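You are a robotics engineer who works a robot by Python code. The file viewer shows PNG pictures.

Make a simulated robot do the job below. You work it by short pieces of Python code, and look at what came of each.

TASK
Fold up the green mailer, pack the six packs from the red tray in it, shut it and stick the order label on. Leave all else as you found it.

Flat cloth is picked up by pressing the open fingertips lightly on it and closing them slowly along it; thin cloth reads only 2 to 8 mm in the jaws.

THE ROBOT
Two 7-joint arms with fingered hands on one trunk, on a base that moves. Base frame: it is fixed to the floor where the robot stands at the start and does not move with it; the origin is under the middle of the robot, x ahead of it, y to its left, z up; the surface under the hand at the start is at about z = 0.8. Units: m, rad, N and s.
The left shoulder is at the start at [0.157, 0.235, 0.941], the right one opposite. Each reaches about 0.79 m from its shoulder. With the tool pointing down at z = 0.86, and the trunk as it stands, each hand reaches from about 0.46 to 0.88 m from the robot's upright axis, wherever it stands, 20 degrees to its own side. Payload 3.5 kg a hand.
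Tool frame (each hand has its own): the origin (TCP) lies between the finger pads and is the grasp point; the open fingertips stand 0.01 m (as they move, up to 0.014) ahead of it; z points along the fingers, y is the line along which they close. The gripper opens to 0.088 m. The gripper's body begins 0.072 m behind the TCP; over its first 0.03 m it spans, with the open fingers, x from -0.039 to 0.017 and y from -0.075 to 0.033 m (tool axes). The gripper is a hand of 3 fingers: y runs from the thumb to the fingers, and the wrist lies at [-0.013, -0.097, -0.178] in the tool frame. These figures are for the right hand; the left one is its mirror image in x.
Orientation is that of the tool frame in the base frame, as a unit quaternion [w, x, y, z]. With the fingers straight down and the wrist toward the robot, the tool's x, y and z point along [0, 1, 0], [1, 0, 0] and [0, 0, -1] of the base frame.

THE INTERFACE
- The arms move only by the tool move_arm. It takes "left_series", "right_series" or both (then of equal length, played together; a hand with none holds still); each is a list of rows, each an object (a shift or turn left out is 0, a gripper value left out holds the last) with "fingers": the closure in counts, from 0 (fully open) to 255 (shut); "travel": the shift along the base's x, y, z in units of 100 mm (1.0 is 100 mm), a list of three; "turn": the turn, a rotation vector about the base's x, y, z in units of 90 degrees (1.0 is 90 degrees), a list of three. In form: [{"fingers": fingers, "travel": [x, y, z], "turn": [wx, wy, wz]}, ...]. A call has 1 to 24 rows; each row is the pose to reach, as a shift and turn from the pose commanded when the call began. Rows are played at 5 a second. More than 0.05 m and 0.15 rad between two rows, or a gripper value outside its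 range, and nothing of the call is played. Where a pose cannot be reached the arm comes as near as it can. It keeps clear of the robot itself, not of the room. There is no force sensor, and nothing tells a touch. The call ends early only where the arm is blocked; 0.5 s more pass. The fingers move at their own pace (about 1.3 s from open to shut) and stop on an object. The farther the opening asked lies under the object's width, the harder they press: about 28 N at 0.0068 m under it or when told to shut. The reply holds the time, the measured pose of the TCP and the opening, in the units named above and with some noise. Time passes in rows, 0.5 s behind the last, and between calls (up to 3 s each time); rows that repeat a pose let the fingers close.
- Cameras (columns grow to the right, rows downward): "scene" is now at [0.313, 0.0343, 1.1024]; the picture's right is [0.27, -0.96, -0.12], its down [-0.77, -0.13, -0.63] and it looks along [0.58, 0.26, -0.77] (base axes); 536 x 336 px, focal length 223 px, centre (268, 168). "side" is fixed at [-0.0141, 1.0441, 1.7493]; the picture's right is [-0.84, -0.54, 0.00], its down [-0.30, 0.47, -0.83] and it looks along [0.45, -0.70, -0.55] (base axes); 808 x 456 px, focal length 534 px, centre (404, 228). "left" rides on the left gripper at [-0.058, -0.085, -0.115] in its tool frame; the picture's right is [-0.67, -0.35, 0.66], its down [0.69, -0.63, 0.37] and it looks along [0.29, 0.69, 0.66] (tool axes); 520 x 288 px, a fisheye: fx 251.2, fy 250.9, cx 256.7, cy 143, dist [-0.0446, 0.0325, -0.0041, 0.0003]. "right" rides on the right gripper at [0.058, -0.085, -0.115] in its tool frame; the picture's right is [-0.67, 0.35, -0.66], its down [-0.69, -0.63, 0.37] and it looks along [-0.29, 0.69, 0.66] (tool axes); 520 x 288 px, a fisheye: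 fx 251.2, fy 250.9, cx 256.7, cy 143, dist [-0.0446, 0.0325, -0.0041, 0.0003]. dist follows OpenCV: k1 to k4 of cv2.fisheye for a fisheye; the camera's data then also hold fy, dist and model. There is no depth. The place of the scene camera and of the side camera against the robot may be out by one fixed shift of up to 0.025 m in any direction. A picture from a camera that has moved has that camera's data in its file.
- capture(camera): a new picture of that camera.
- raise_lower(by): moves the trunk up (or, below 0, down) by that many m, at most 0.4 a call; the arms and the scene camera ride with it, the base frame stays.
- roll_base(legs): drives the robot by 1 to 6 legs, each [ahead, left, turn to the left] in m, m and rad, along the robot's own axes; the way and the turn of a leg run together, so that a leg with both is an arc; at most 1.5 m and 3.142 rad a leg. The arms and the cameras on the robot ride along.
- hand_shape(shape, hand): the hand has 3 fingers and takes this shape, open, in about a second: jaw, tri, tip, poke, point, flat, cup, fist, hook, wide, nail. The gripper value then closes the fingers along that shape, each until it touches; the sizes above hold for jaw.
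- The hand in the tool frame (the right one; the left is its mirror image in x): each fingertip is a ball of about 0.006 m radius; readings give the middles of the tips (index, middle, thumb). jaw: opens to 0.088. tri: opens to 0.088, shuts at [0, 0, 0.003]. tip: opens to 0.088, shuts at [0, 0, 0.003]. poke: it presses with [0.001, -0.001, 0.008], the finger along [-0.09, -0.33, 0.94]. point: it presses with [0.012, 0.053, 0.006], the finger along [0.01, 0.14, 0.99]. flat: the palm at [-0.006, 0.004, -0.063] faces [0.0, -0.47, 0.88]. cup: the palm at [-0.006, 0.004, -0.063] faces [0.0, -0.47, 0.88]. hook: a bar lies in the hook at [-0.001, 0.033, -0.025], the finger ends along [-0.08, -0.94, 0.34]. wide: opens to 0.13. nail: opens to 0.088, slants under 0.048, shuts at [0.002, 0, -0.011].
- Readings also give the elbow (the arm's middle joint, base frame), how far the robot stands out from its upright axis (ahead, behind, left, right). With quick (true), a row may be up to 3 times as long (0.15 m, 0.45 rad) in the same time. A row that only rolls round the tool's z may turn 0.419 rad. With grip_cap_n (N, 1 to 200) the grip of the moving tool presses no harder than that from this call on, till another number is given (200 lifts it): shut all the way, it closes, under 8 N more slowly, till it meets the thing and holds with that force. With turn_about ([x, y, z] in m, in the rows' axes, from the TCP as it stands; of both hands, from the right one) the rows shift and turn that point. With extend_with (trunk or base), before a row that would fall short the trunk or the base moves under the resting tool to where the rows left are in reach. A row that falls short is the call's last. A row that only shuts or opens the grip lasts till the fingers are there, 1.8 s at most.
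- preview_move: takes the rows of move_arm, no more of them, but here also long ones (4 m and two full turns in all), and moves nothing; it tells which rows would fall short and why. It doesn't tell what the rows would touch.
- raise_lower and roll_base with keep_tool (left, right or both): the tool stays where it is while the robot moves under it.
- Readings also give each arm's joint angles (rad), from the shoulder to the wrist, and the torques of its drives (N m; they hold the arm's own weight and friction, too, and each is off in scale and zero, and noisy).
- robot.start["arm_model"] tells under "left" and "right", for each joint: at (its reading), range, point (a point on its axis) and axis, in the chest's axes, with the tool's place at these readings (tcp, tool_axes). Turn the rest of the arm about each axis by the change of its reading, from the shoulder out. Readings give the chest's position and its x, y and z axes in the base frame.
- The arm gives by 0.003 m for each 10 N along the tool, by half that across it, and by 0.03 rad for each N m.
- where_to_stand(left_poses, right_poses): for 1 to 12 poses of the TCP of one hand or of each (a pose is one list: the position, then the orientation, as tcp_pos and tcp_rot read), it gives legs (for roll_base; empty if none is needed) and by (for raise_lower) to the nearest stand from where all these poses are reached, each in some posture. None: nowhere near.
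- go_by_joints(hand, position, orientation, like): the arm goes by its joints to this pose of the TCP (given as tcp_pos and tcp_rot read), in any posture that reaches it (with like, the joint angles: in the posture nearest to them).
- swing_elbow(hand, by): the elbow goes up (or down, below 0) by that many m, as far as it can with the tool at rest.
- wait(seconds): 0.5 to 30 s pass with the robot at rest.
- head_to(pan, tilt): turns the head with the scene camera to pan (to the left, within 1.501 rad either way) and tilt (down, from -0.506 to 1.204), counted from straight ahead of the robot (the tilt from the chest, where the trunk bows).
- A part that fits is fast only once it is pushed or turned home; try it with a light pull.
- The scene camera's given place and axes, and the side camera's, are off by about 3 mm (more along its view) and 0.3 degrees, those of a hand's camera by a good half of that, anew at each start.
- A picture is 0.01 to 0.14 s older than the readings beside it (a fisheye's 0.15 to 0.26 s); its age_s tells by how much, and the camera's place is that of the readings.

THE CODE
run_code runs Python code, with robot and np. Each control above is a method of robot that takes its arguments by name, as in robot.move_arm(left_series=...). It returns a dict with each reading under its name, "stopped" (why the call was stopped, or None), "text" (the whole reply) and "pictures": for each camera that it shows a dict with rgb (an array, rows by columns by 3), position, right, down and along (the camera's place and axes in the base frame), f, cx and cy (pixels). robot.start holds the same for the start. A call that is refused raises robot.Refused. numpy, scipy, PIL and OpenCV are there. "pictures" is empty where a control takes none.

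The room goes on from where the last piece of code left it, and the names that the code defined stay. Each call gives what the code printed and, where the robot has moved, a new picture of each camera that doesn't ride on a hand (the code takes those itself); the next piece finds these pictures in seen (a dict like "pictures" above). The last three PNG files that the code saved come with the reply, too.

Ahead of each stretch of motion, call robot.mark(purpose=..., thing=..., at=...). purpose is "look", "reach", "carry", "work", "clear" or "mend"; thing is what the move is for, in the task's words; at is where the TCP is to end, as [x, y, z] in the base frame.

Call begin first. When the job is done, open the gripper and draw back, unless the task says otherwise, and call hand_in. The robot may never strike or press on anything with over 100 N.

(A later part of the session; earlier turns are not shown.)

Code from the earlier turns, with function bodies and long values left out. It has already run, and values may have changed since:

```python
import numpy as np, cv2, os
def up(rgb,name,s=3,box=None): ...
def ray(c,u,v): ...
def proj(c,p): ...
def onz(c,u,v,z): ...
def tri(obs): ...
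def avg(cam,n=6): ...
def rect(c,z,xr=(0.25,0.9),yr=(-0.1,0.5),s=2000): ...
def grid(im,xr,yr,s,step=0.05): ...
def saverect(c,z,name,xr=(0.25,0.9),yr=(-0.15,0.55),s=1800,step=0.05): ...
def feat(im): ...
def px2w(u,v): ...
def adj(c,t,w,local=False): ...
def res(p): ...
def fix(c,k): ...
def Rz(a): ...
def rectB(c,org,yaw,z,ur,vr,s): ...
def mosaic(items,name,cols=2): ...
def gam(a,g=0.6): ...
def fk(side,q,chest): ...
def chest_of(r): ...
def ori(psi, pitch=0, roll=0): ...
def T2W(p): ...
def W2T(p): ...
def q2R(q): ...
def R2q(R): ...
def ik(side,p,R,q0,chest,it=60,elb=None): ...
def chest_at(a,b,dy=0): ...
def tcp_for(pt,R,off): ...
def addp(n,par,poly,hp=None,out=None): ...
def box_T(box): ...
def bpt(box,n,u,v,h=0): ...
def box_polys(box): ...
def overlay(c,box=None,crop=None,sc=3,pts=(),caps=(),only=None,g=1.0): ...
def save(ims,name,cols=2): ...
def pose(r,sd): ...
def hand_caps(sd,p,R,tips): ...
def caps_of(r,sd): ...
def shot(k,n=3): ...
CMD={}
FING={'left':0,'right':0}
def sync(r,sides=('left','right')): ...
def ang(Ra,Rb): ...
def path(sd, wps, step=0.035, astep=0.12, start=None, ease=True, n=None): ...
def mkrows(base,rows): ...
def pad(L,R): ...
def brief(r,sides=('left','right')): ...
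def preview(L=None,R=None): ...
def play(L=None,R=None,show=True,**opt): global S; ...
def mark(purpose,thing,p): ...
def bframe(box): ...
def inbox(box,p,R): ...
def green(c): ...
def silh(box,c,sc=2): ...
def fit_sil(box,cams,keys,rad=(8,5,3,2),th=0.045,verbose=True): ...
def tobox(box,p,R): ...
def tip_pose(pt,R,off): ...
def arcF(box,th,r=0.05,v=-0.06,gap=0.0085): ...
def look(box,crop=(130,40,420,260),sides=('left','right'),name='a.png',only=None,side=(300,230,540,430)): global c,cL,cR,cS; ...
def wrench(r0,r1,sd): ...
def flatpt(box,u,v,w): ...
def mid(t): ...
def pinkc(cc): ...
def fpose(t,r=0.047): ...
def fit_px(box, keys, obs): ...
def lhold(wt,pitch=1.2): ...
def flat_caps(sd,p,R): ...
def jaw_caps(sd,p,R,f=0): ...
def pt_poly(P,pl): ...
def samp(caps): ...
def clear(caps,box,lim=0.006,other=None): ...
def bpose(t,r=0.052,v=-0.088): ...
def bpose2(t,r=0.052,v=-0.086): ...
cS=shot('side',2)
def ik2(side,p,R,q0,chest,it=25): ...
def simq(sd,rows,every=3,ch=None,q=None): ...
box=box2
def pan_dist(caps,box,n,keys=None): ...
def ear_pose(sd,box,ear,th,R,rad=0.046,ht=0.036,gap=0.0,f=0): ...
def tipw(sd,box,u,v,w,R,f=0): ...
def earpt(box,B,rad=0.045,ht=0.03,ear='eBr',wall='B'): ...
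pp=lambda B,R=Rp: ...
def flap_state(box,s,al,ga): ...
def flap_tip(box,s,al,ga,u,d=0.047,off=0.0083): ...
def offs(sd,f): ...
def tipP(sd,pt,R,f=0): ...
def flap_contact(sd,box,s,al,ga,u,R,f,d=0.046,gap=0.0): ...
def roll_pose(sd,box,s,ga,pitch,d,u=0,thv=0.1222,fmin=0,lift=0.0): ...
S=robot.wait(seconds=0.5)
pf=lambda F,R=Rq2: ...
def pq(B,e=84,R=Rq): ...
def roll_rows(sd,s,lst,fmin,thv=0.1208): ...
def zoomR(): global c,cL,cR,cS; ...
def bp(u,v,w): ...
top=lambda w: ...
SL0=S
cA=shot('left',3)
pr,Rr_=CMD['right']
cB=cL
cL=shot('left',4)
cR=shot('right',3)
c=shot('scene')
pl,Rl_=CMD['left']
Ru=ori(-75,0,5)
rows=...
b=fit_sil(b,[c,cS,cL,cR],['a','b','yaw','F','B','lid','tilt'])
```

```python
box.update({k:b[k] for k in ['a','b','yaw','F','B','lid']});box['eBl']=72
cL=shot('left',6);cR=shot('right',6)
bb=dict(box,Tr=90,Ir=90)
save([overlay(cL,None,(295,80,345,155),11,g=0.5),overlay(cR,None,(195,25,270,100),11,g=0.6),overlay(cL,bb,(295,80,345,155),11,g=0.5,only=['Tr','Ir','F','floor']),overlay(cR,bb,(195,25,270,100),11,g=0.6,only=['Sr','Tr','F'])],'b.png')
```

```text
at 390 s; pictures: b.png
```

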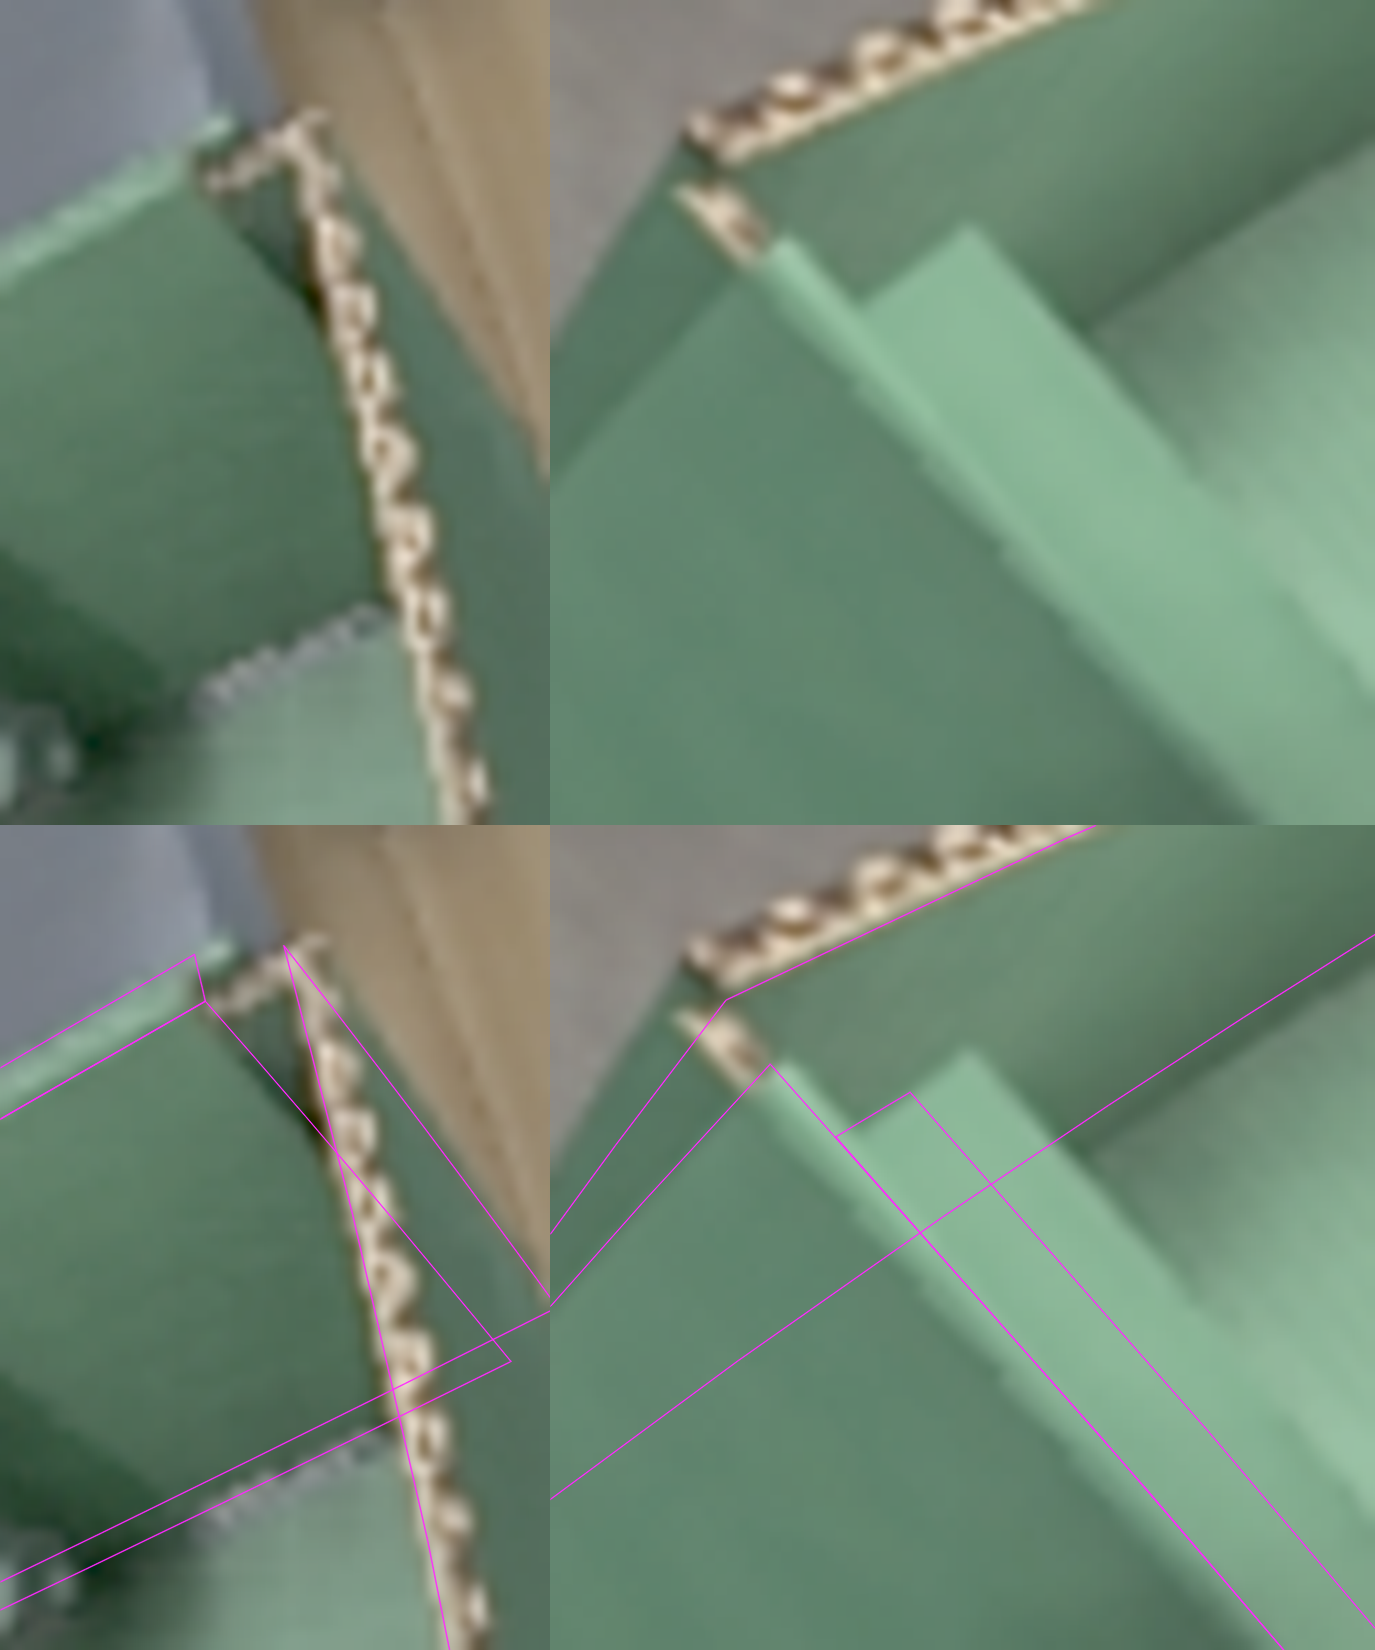

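```python
pr,Rr_=CMD['right'];pl,Rl_=CMD['left']
mark('clear','green mailer: let go of the right wall',pr)
play(R=[(pr+[0,0.002,0.001],Rr_,175)]*2,L=[(pl,Rl_,0)]*2,grip_cap_n=25)
cB=cL;cL=shot('left',4);cR=shot('right',3);c=shot('scene')
save([overlay(cB,None,(270,80,345,175),8,g=0.5),overlay(cL,None,(270,80,345,175),8,g=0.5),overlay(cR,None,(170,20,330,200),4.2,g=0.6),overlay(c,None,(270,170,340,275),7,g=0.55)],'b.png')
```

```text
t 390.9 stopped None
left p [0.0033 0.05   0.1135] err [-0.6 -1.3 -3.3] rot [-0.3  0.3  0.1] w 0.0727 jaw elb [-0.157  0.407  0.211]
   tips [[0.0118, 0.009, 0.1125], [0.0243, 0.0213, 0.1127], [-0.0065, 0.0802, 0.1063]] loc [[-0.0061, 0.0411, 0.0048], [0.0099, 0.0339, 0.0038], [0.0013, -0.0323, 0.0043]]
   q [1.794, 1.538, -0.852, 2.206, 2.356, -1.237, 0.295] tq [8.71, 3.15, 4.63, -1.66, 0.03, 0.39, 0.06]
right p [ 0.0435 -0.063   0.0149] err [ 1.8 -1.  -0.1] rot [-0.2  0.1 -0.2] w 0.0249 jaw elb [-0.032 -0.43   0.165]
   tips [[0.0374, -0.0434, 0.0119], [0.0534, -0.0432, 0.013], [0.0435, -0.0781, 0.013]] loc [[0.0059, 0.0197, 0.0029], [-0.0101, 0.0197, 0.0018], [0.0002, -0.0151, 0.002]]
   q [1.868, 0.909, -1.138, 1.857, 2.135, -1.239, 0.089] tq [12.05, 3.36, 5.21, -0.31, 0.11, 0.12, 0.06]
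EXTRA ["left joints allow a turn about the tool's z of: [0.873, -2.094]", "right joints allow a turn about the tool's z of: [2.269, -1.047]"]
at 391 s; pictures: scene, side, b.png
```

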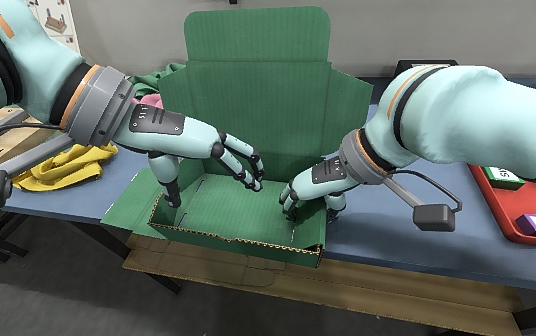

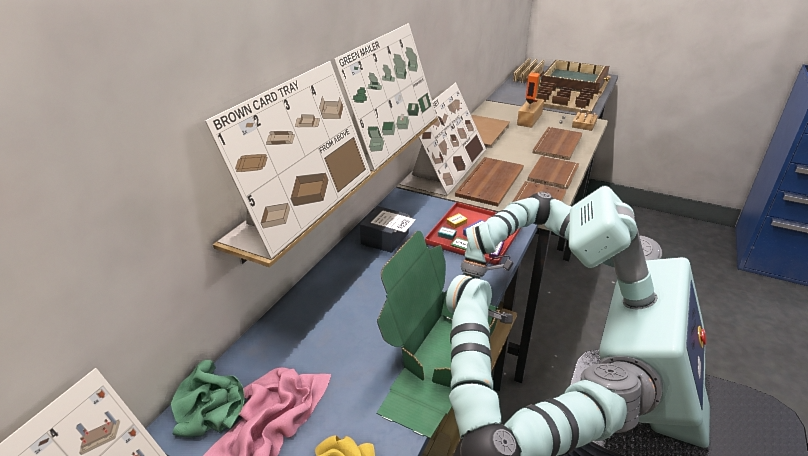

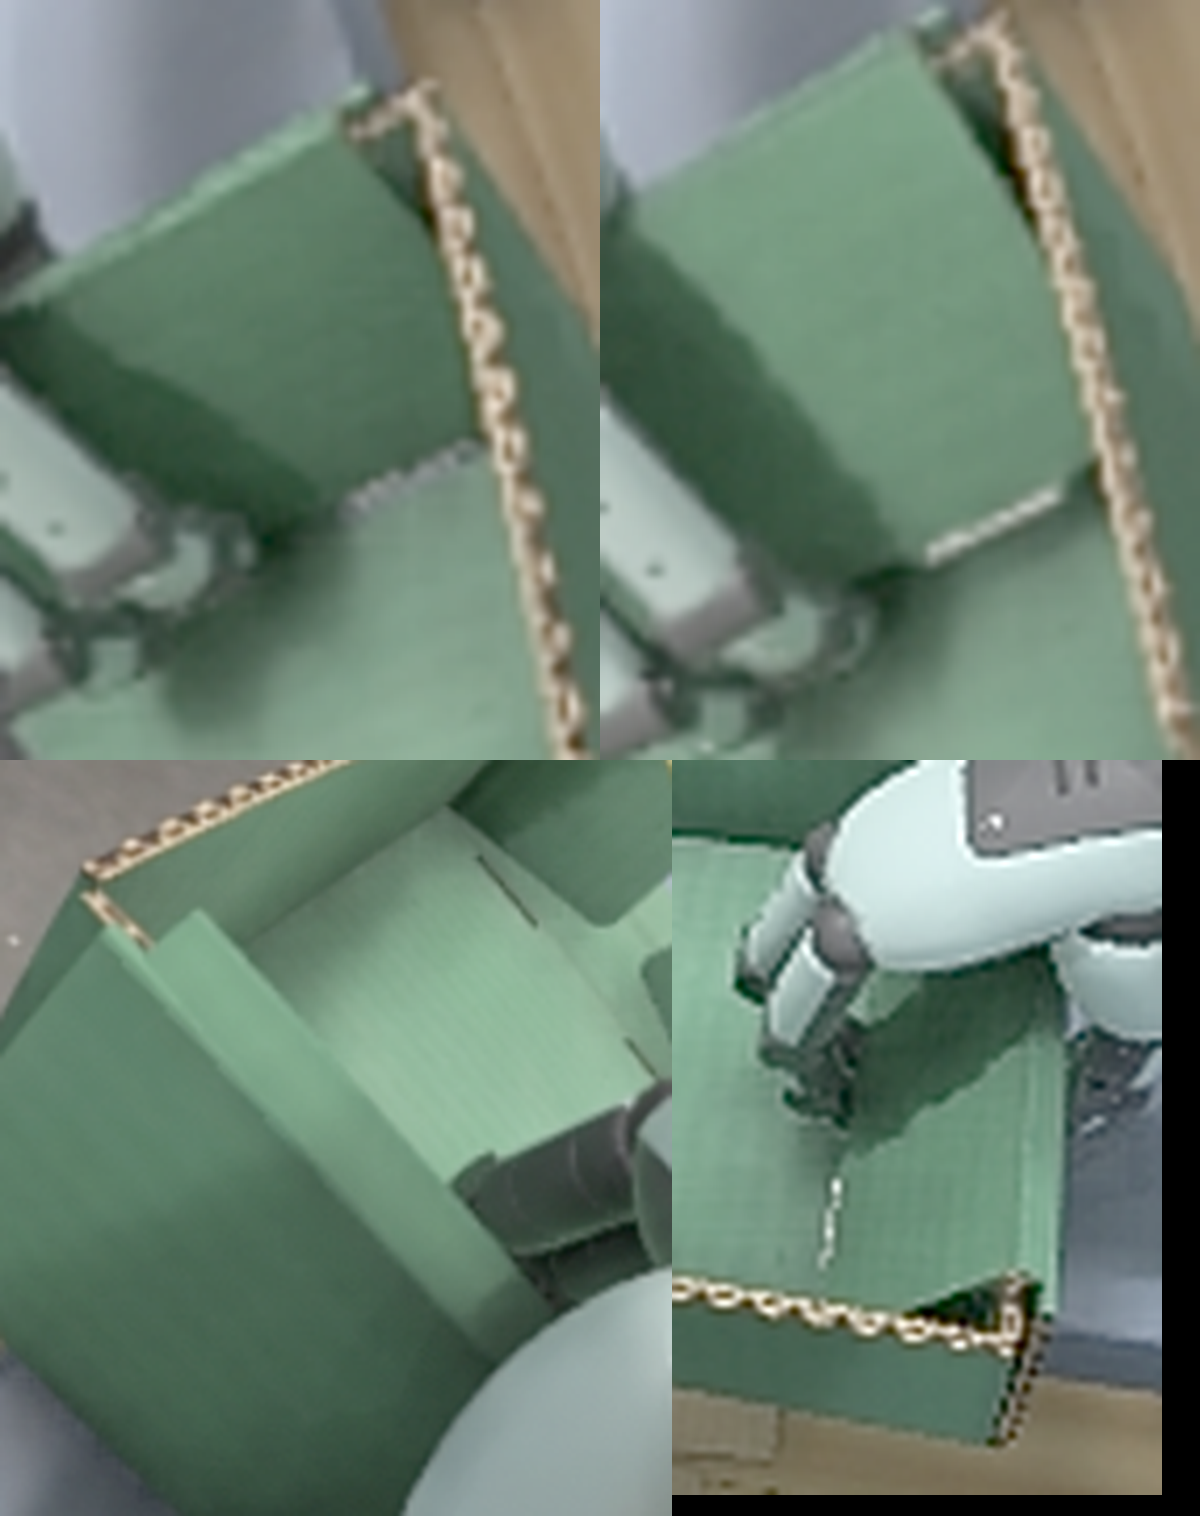

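```python
b=dict(box,Tr=55,Ir=100,B=82,b=0.04)
look(b,crop=(130,110,380,300))
b=fit_sil(b,[c,cS,cL,cR],['a','b','yaw','F','B','lid','eBl','eFl'])
brief(S)
```

```text
{'a': 0.0477, 'b': 0.0363, 'yaw': -1.5649, 'F': 85.6023, 'B': 81.4938, 'lid': -8.2605, 'eBl': 74.7329, 'eFl': 79.0497} 519 med 0.61
t 390.9 stopped None
left p [0.0033 0.05   0.1135] err [-0.6 -1.3 -3.3] rot [-0.3  0.3  0.1] w 0.0727 jaw elb [-0.157  0.407  0.211]
   tips [[0.0118, 0.009, 0.1125], [0.0243, 0.0213, 0.1127], [-0.0065, 0.0802, 0.1063]] loc [[-0.0061, 0.0411, 0.0048], [0.0099, 0.0339, 0.0038], [0.0013, -0.0323, 0.0043]]
   q [1.794, 1.538, -0.852, 2.206, 2.356, -1.237, 0.295] tq [8.71, 3.15, 4.63, -1.66, 0.03, 0.39, 0.06]
right p [ 0.0435 -0.063   0.0149] err [ 1.8 -1.  -0.1] rot [-0.2  0.1 -0.2] w 0.0249 jaw elb [-0.032 -0.43   0.165]
   tips [[0.0374, -0.0434, 0.0119], [0.0534, -0.0432, 0.013], [0.0435, -0.0781, 0.013]] loc [[0.0059, 0.0197, 0.0029], [-0.0101, 0.0197, 0.0018], [0.0002, -0.0151, 0.002]]
   q [1.868, 0.909, -1.138, 1.857, 2.135, -1.239, 0.089] tq [12.05, 3.36, 5.21, -0.31, 0.11, 0.12, 0.06]
EXTRA ["left joints allow a turn about the tool's z of: [0.873, -2.094]", "right joints allow a turn about the tool's z of: [2.269, -1.047]"]
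at 391 s; pictures: a.png
```

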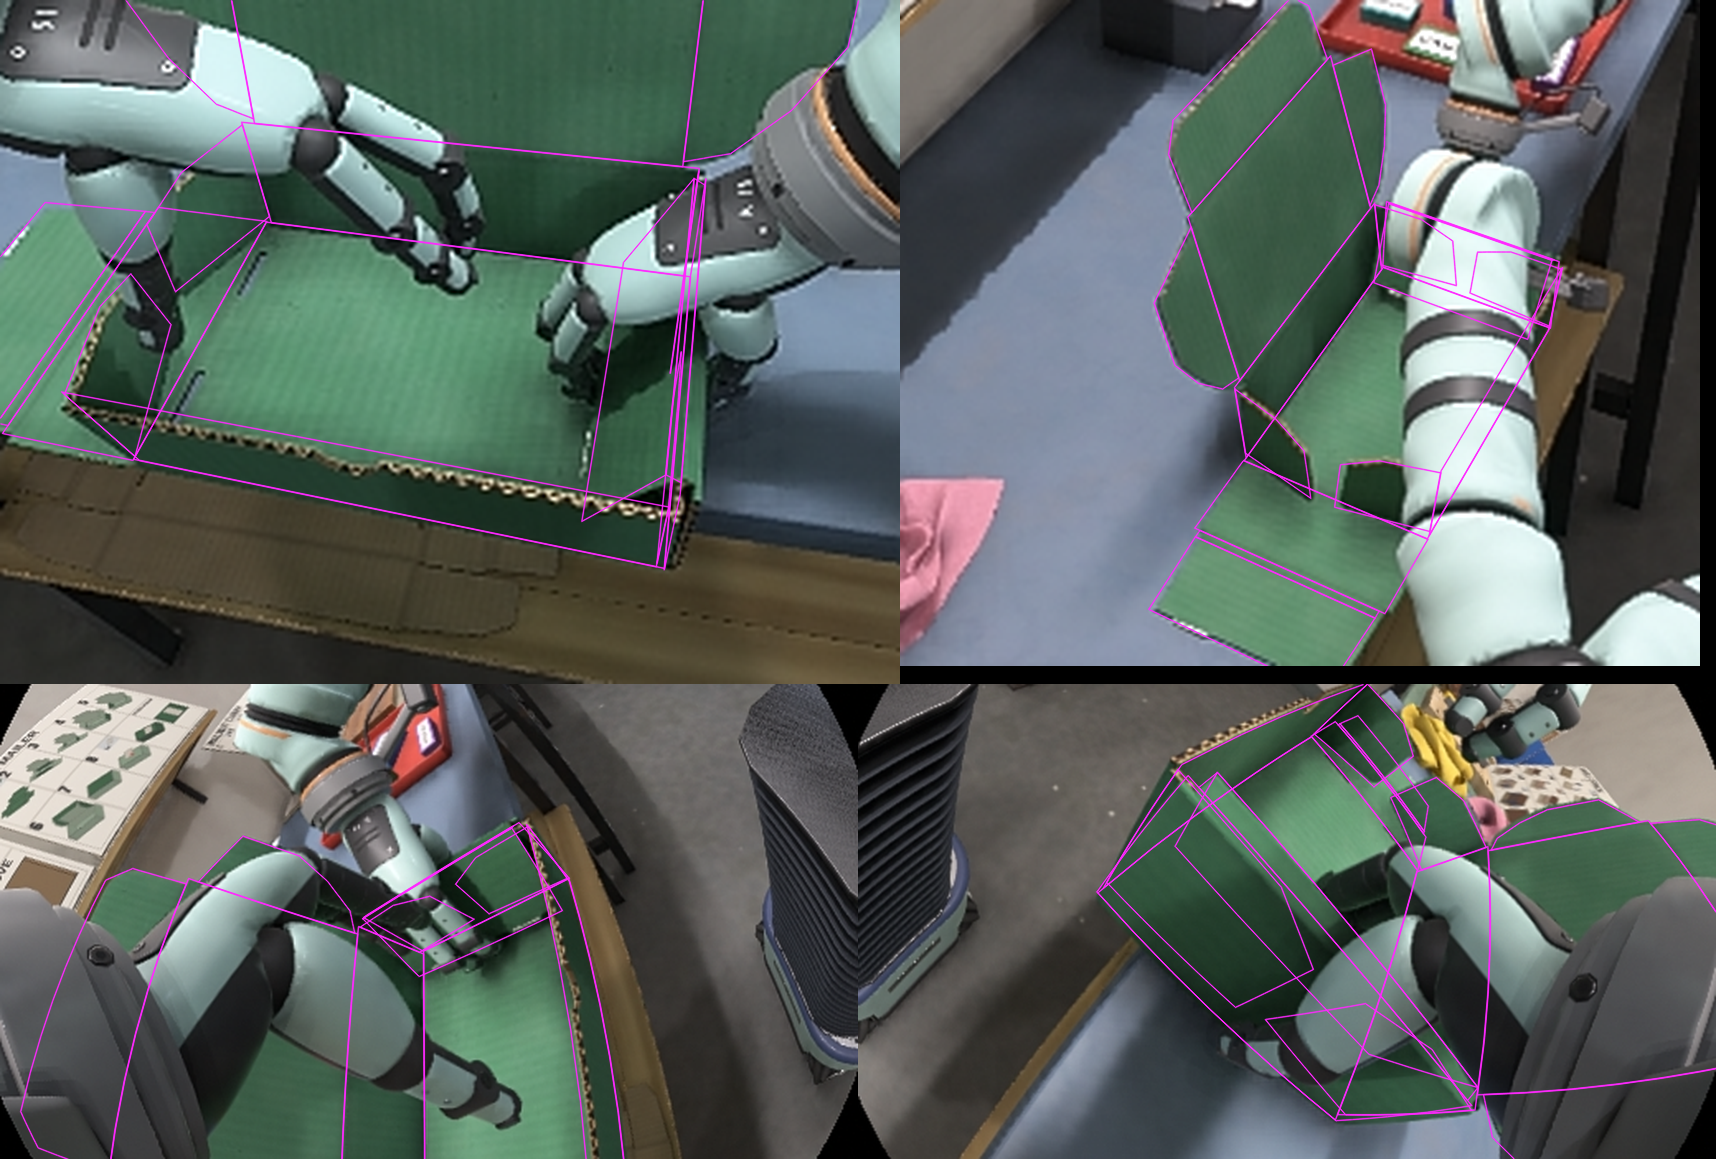

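```python
box.update({k:b[k] for k in ['a','b','yaw','F','B','lid','eBl','eFl']});box.update(Tr=55,Ir=100)
Rq=ori(-91,3)
q0=pq(box['B'],85,Rq);q1=pq(box['B'],79,Rq)
La=path('left',[(q1+[-0.012,-0.02,0.066],ori(-86,4),80,0.035),(q1+[-0.003,0,0.04],Rq,120,0.025),(q0,Rq,150,0.018)])+[(q0,Rq,255)]
Lb=[(pq(B,87,Rq),Rq,255) for B in (87,92,96)]
for p,R,f in La: print(np.round(tobox(box,p,R)[0],3),round(f),clear(jaw_caps('left',p,R,f),box,0.006))
r=preview(L=La+Lb);assert 'every row' in r['text']
mark('mend','green mailer: hold the back wall upright by its left ear',Lb[-1][0])
play(L=La+Lb,grip_cap_n=25)
b=dict(box,B=90,eBl=87);look(b,crop=(130,110,380,300));b=fit_sil(b,[c,cS,cL,cR],['a','b','yaw','F','B','lid'])
box.update({k:b[k] for k in ['a','b','yaw','F','B','lid','eBl']})
pr,Rr_=CMD['right'];Rn=ori(90+box['yaw'],1);pe=bp(0.014,-0.1103,0.022)
rows=[(pr+(pe-pr)*k,Rn,f) for k,f in [(0.3,185),(0.6,200),(0.85,220),(1,240),(1,255)]]
mark('work','green mailer: press the right inner wall out against the ears',pe)
play(R=rows,grip_cap_n=14)
b=dict(box,Tr=78,Ir=102);look(b,crop=(130,110,380,300));b=fit_sil(b,[c,cS,cL,cR],['a','b','yaw','F','B','lid'])
save([overlay(cL,None,(180,10,290,115),7,g=0.5),overlay(cR,None,(150,20,290,140),6,g=0.6)],'b.png')
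```

```text
[-0.033  0.028  0.115] 10 
[-0.01   0.056  0.113] 33 
[0.01  0.084 0.109] 60 
[0.021 0.105 0.102] 88 
[0.027 0.12  0.08 ] 118 
[0.029 0.119 0.062] 133 
[0.03  0.117 0.046] 145 
[0.03  0.115 0.039] 150 
[0.03  0.115 0.039] 255 m2-eBl:4 th2-eBl:-6
PREVIEW 12 every row is in reach
left fingertips at the last pose, as now bent (base frame): [[0.413, 0.278, 0.829], [0.427, 0.277, 0.828], [0.408, 0.374, 0.825]]
t 394.8 stopped None
left p [0.0749 0.1478 0.0338] err [ 2.3 -1.4  4.3] rot [-0.3 -0.   0.5] w 0.0091 jaw elb [-0.155  0.413  0.166]
   tips [[0.0692, 0.1415, 0.0315], [0.0834, 0.1416, 0.0345], [0.0739, 0.1512, 0.0348]] loc [[-0.0056, 0.0062, 0.0027], [0.0086, 0.0061, -0.0003], [-0.001, -0.0034, -0.0012]]
   q [1.497, 1.485, -0.841, 1.784, 2.662, -1.501, -0.508] tq [3.79, 4.1, 0.58, 2.04, -0.01, -1.01, 0.09]
EXTRA ["left joints allow a turn about the tool's z of: [0.349, -2.443]"]
{'a': 0.0451, 'b': 0.0426, 'yaw': -1.45, 'F': 87.7268, 'B': 89.1924, 'lid': -8.4778} 497 med 0.45
t 396.6 stopped None
right p [ 0.0573 -0.0696  0.0208] err [ 1.  -1.7 -1.2] rot [-0.2 -0.  -0.1] w 0.0126 jaw elb [-0.036 -0.434  0.163]
   tips [[0.0528, -0.0586, 0.0188], [0.0681, -0.0577, 0.018], [0.056, -0.0768, 0.0195]] loc [[0.0048, 0.0109, 0.0021], [-0.0105, 0.0122, 0.003], [0.0011, -0.0072, 0.0012]]
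   q [1.859, 0.932, -1.124, 1.829, 2.138, -1.234, 0.08] tq [13.64, 3.39, 6.52, -0.65, 0.0, 0.95, 0.03]
EXTRA ["right joints allow a turn about the tool's z of: [2.793, -1.047]"]
{'a': 0.0479, 'b': 0.0416, 'yaw': 0.5502, 'F': 84.4458, 'B': 89.7657, 'lid': -8.5976} 492 med 0.53
at 397 s; pictures: scene, side, a.png, b.png
```

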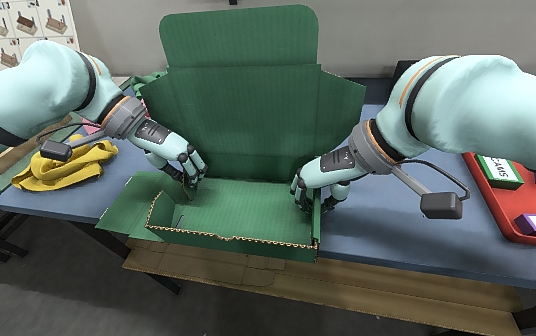

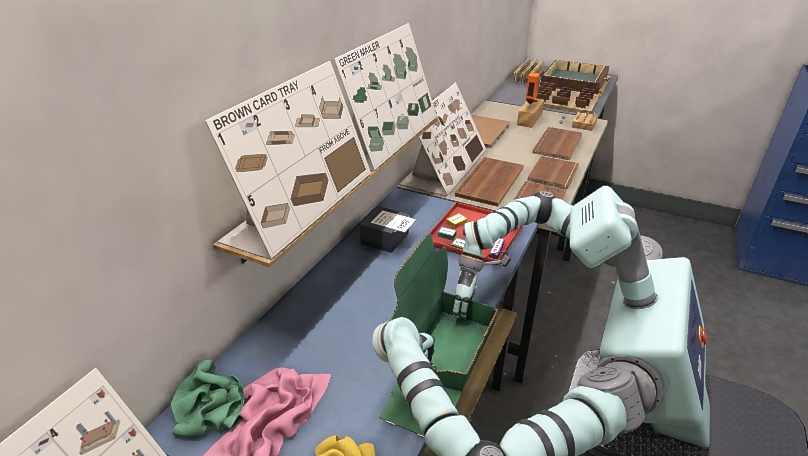

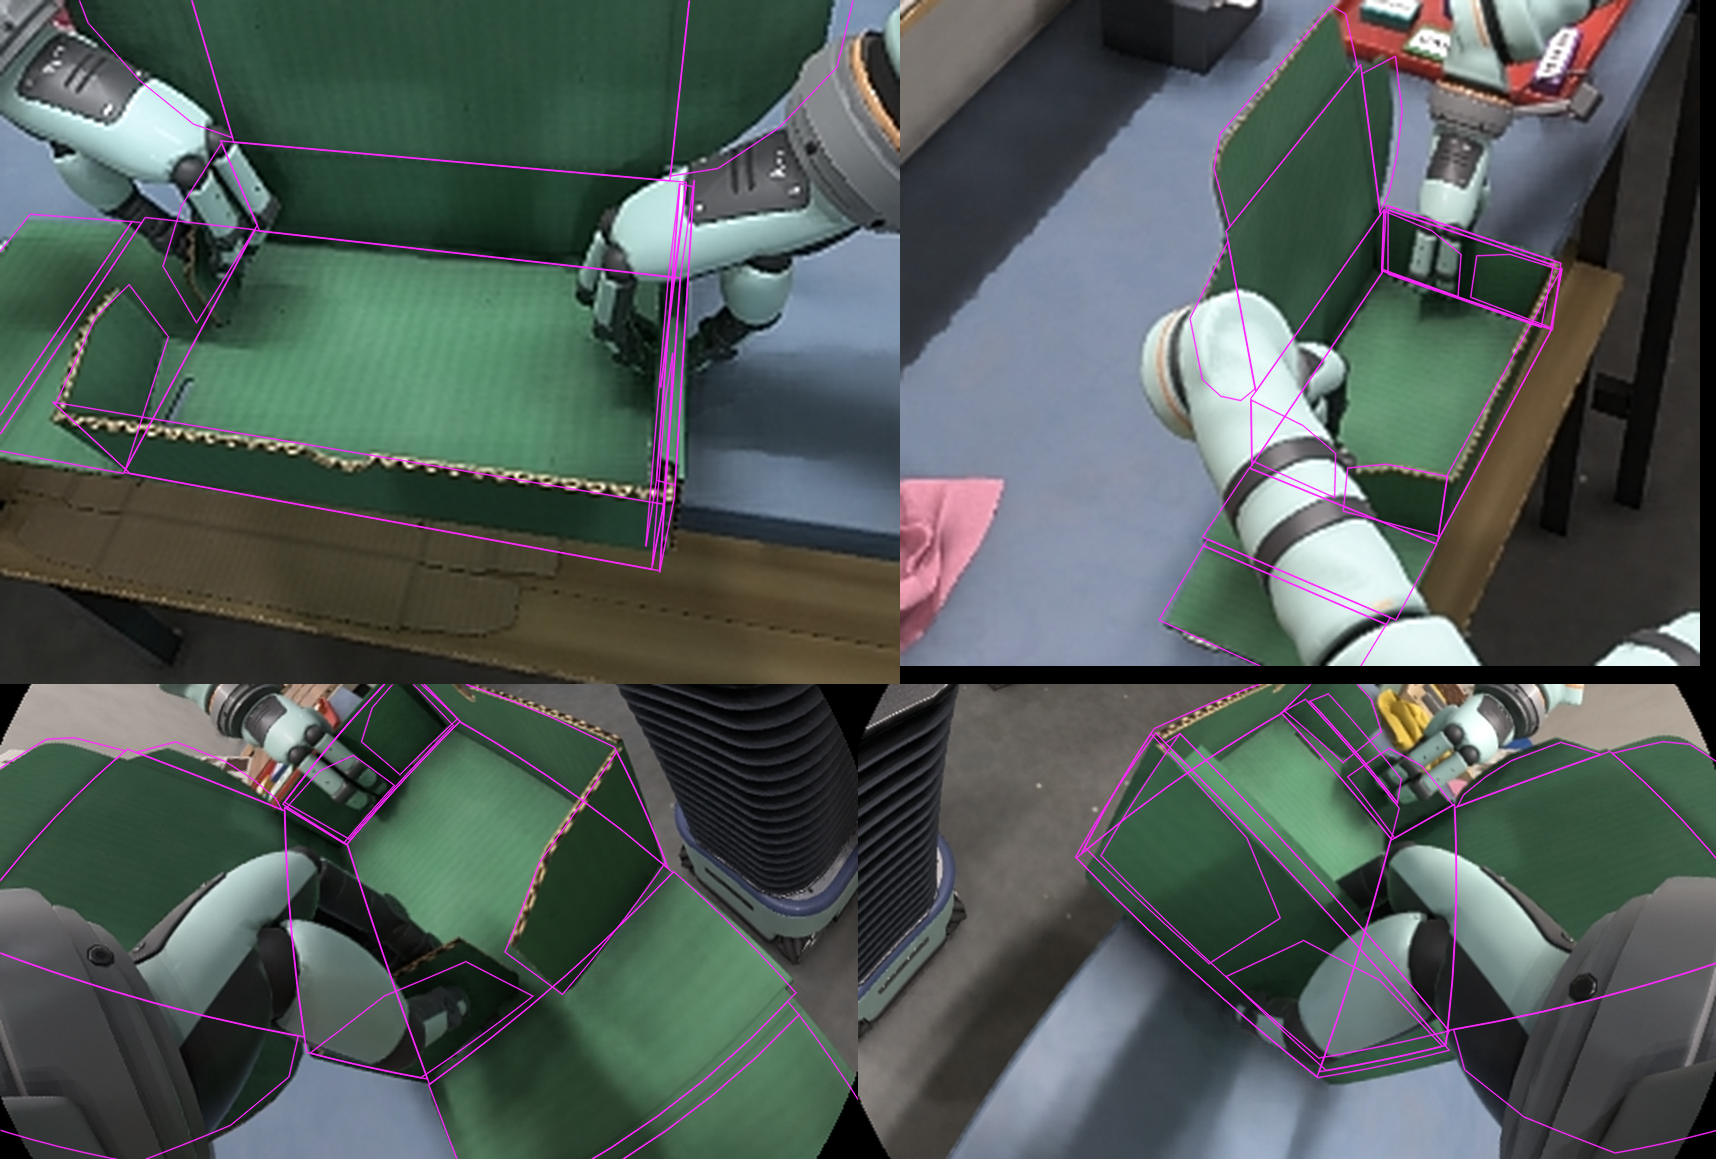

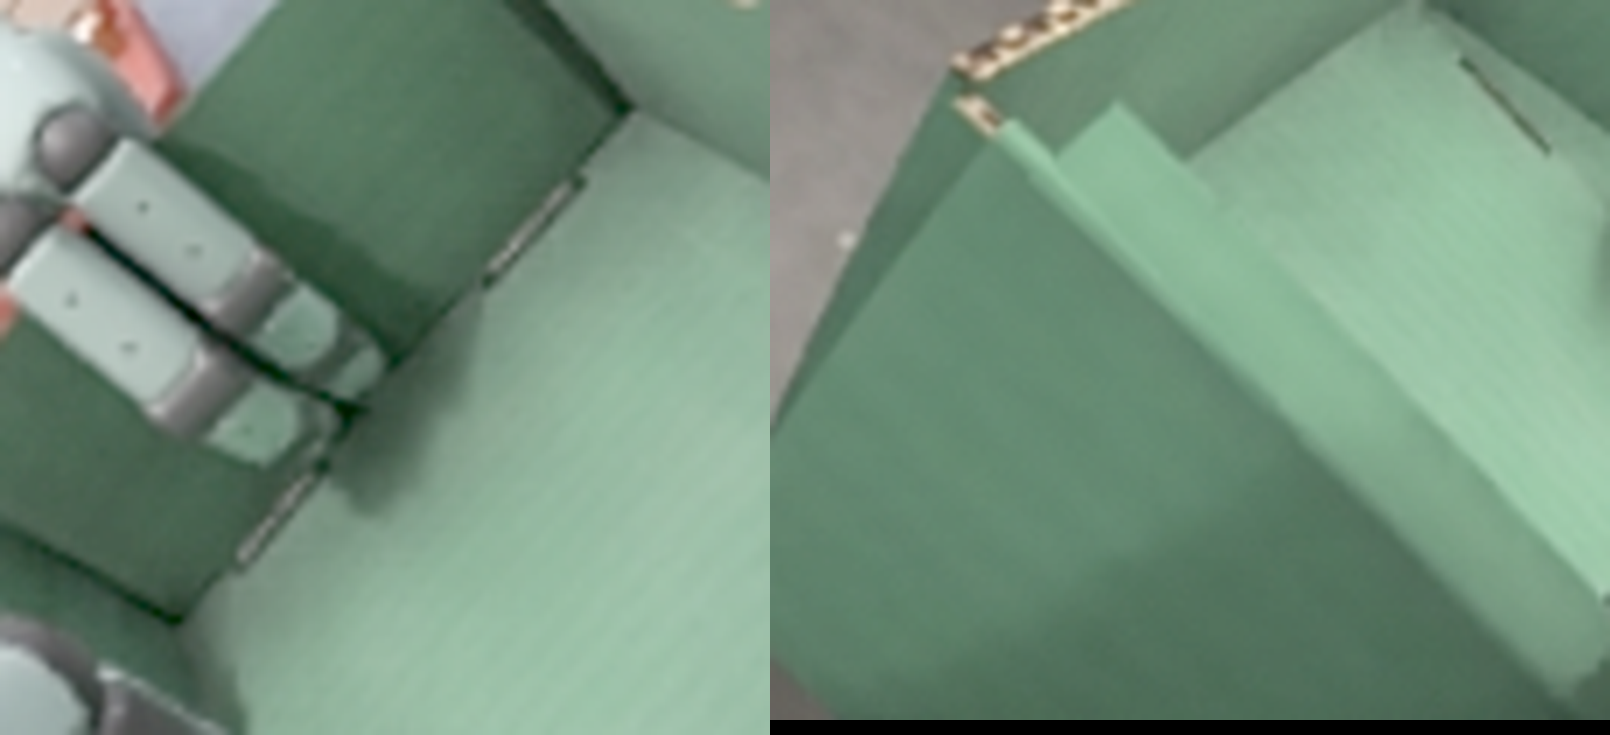

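```python
box.update({k:b[k] for k in ['a','b','yaw','B','lid']});box.update(F=86,Tr=74,Ir=106)
pl,Rl_=CMD['left']
La=[(pl+[0.001,0,0.003],Rl_,255),(pl+[0.001,0,0.003],Rl_,165)]
Rt=ori(-72,16,4)
La+=path('left',[(pl+[-0.002,0,0.03],Rl_,165,0.025),(pl+[-0.02,-0.025,0.066],ori(-86,6),165,0.035),(bp(-0.03,-0.04,0.11),Rt,165,0.04)],start=La[-1])
mark('reach','green mailer: top of the right wall',La[-1][0])
play(L=La,show=False)
S=robot.hand_shape(shape='poke',hand='left');FING['left']=0;brief(S)
b=dict(box,eBl=74);look(b,crop=(130,110,380,300));b=fit_sil(b,[c,cS,cL,cR],['a','b','yaw','F','B','lid'])
```

```text
t 401.6 stopped None
left p [0.0184 0.0013 0.1101] err [0.1 0.  0.1] rot [-0.2  0.4 -0.1] w 0.0 poke elb [-0.137  0.397  0.201]
   tips [[0.0183, -0.0036, 0.108], [0.0191, 0.0158, 0.1456], [0.0063, 0.0043, 0.1409]] loc [[-0.0017, 0.0039, 0.0032], [0.0074, -0.0033, -0.0375], [-0.0086, 0.0024, -0.032]]
   q [1.775, 1.457, -0.88, 2.253, 2.094, -0.956, 0.265] tq [9.33, 3.69, 4.75, -1.6, -0.05, 0.35, 0.07]
right p [ 0.0573 -0.0693  0.0215] err [ 1.  -1.4 -0.5] rot [-0.1  0.1 -0.1] w 0.011 jaw elb [-0.036 -0.438  0.163]
   tips [[0.0528, -0.0583, 0.0196], [0.0658, -0.058, 0.0192], [0.0573, -0.0759, 0.0204]] loc [[0.0048, 0.0109, 0.0021], [-0.0082, 0.0115, 0.0025], [-0.0002, -0.0066, 0.001]]
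   q [1.871, 0.935, -1.121, 1.834, 2.145, -1.237, 0.089] tq [12.63, 4.24, 5.73, -0.7, 0.12, 0.35, 0.04]
{'a': 0.0492, 'b': 0.0448, 'yaw': 0.9317, 'F': 82.3688, 'B': 89.4661, 'lid': -7.7051} 466 med 0.55
at 402 s; pictures: scene, side, a.png
```

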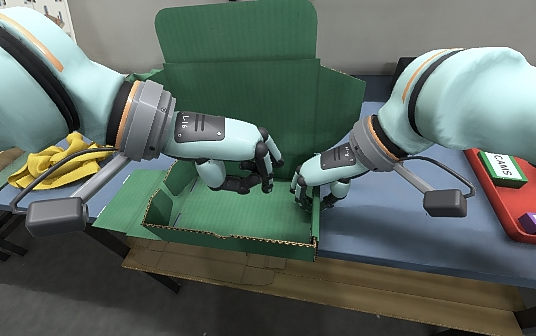

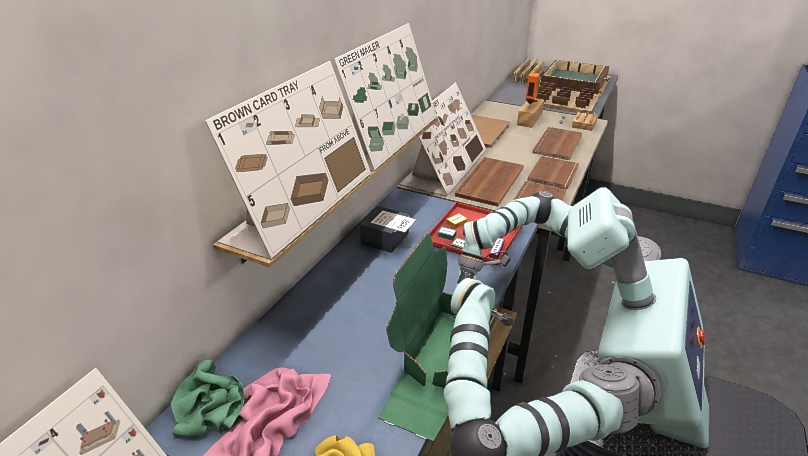

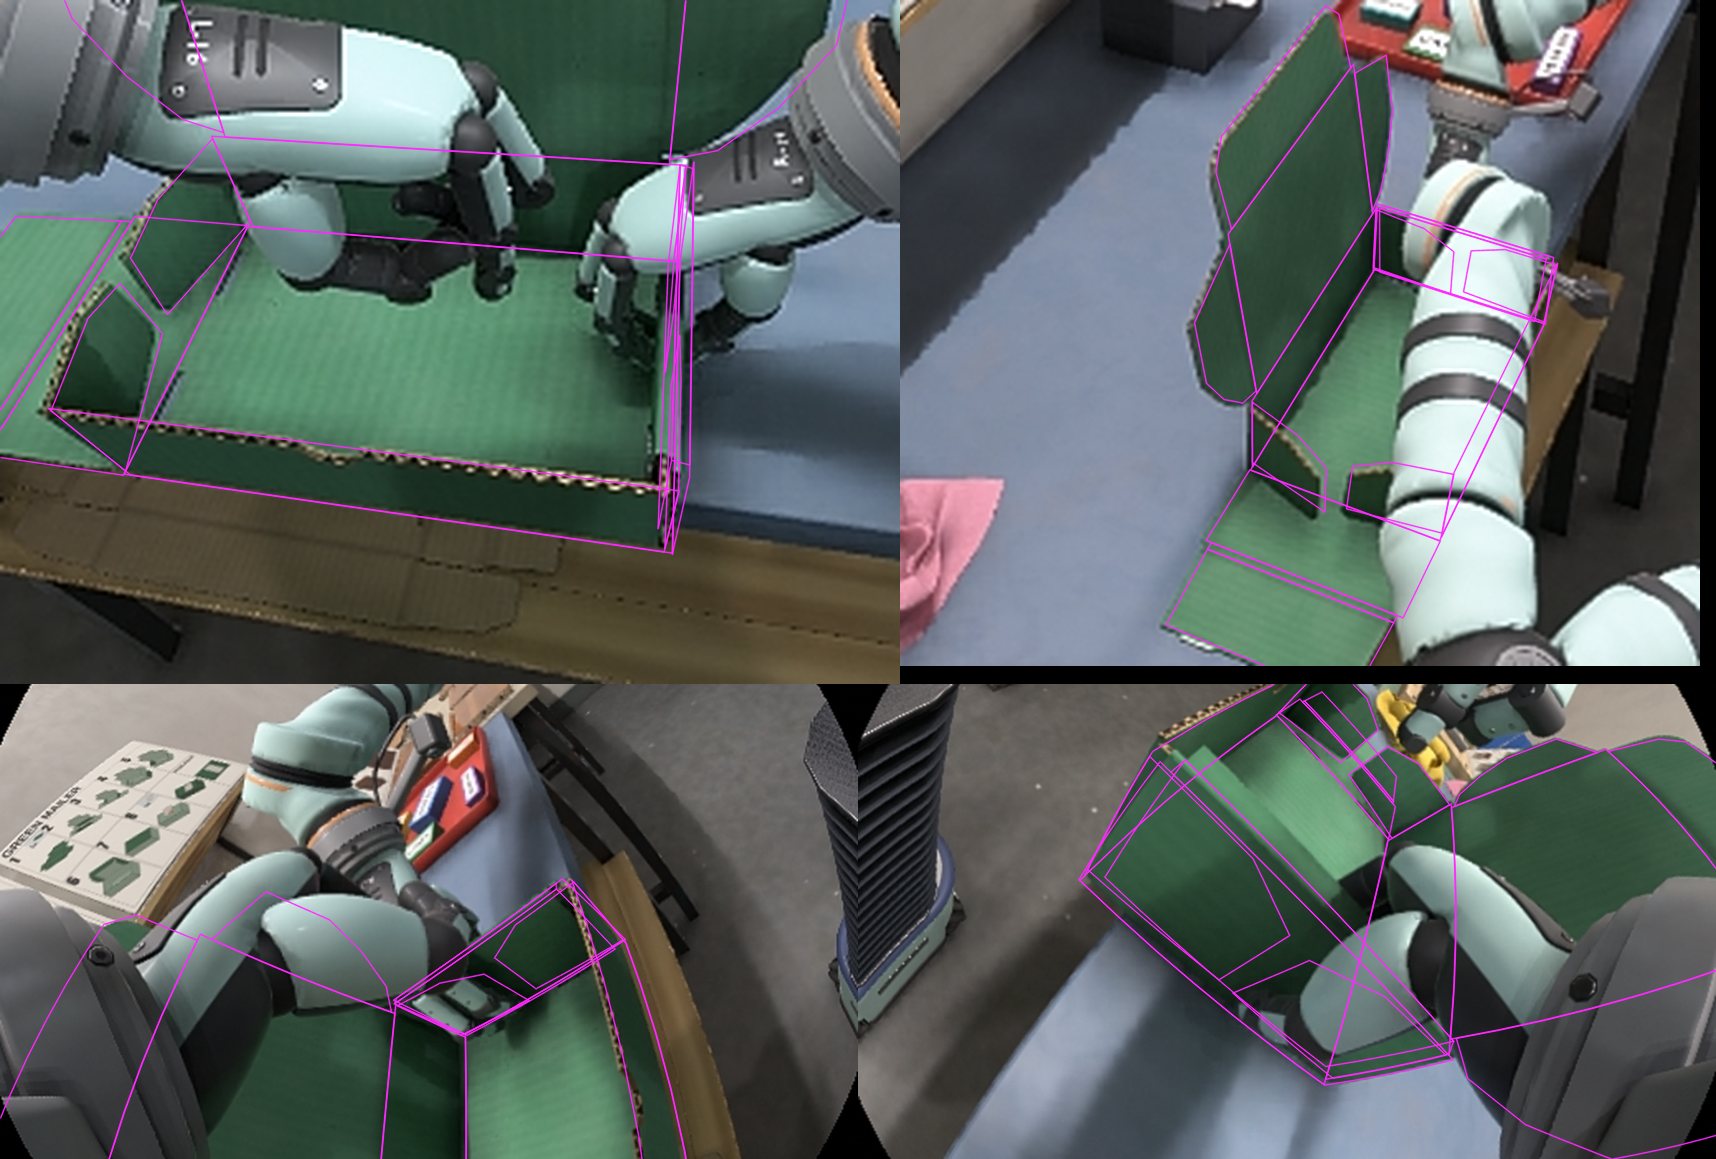

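```python
box.update({k:b[k] for k in ['a','b','yaw','B','lid']});box['b']=0.0438
PK=np.array([-0.0017,0.0039,0.0032]);Rt=ori(-80,14,7)
pk=lambda w,db=0:tip_pose([0.009,-0.0632+db,w],Rt,PK)[0]
La=path('left',[(pk(0.097,0.012),Rt,0,0.025),(pk(0.081),Rt,0,0.012)])
r=preview(L=La+[(pk(0.06),Rt,0)]);assert 'every row' in r['text']
play(L=La);SL0=S
def zoomP():
    global c,cL,cR
    c=shot('scene');cL=shot('left',3);cR=shot('right',3)
    save([overlay(cL,None,(240,110,360,230),6,g=0.5),overlay(cR,None,(170,10,290,130),6,g=0.6),overlay(c,None,(285,180,345,265),9,g=0.55)],'b.png',3)
zoomP()
```

```text
PREVIEW 6 every row is in reach
left fingertips at the last pose, as now bent (base frame): [[0.374, 0.107, 0.859], [0.375, 0.124, 0.899], [0.361, 0.114, 0.892]]
t 403.8 stopped None
left p [ 0.0091 -0.0586  0.0836] err [-0.5 -0.2  0.2] rot [-0.3  0.4 -0.1] w 0.0 poke elb [-0.084  0.352  0.184]
   tips [[0.0076, -0.0596, 0.0802], [0.011, -0.0451, 0.1222], [-0.0018, -0.0485, 0.1162]] loc [[-0.0021, -0.0001, 0.0033], [0.0086, -0.0033, -0.0399], [-0.0052, -0.0033, -0.0353]]
   q [1.819, 1.225, -0.96, 2.227, 1.93, -0.99, 0.314] tq [10.96, 3.62, 5.27, -1.21, -0.03, 0.31, 0.04]
EXTRA ["left joints allow a turn about the tool's z of: [1.396, -1.745]"]
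at 404 s; pictures: scene, side, b.png
```

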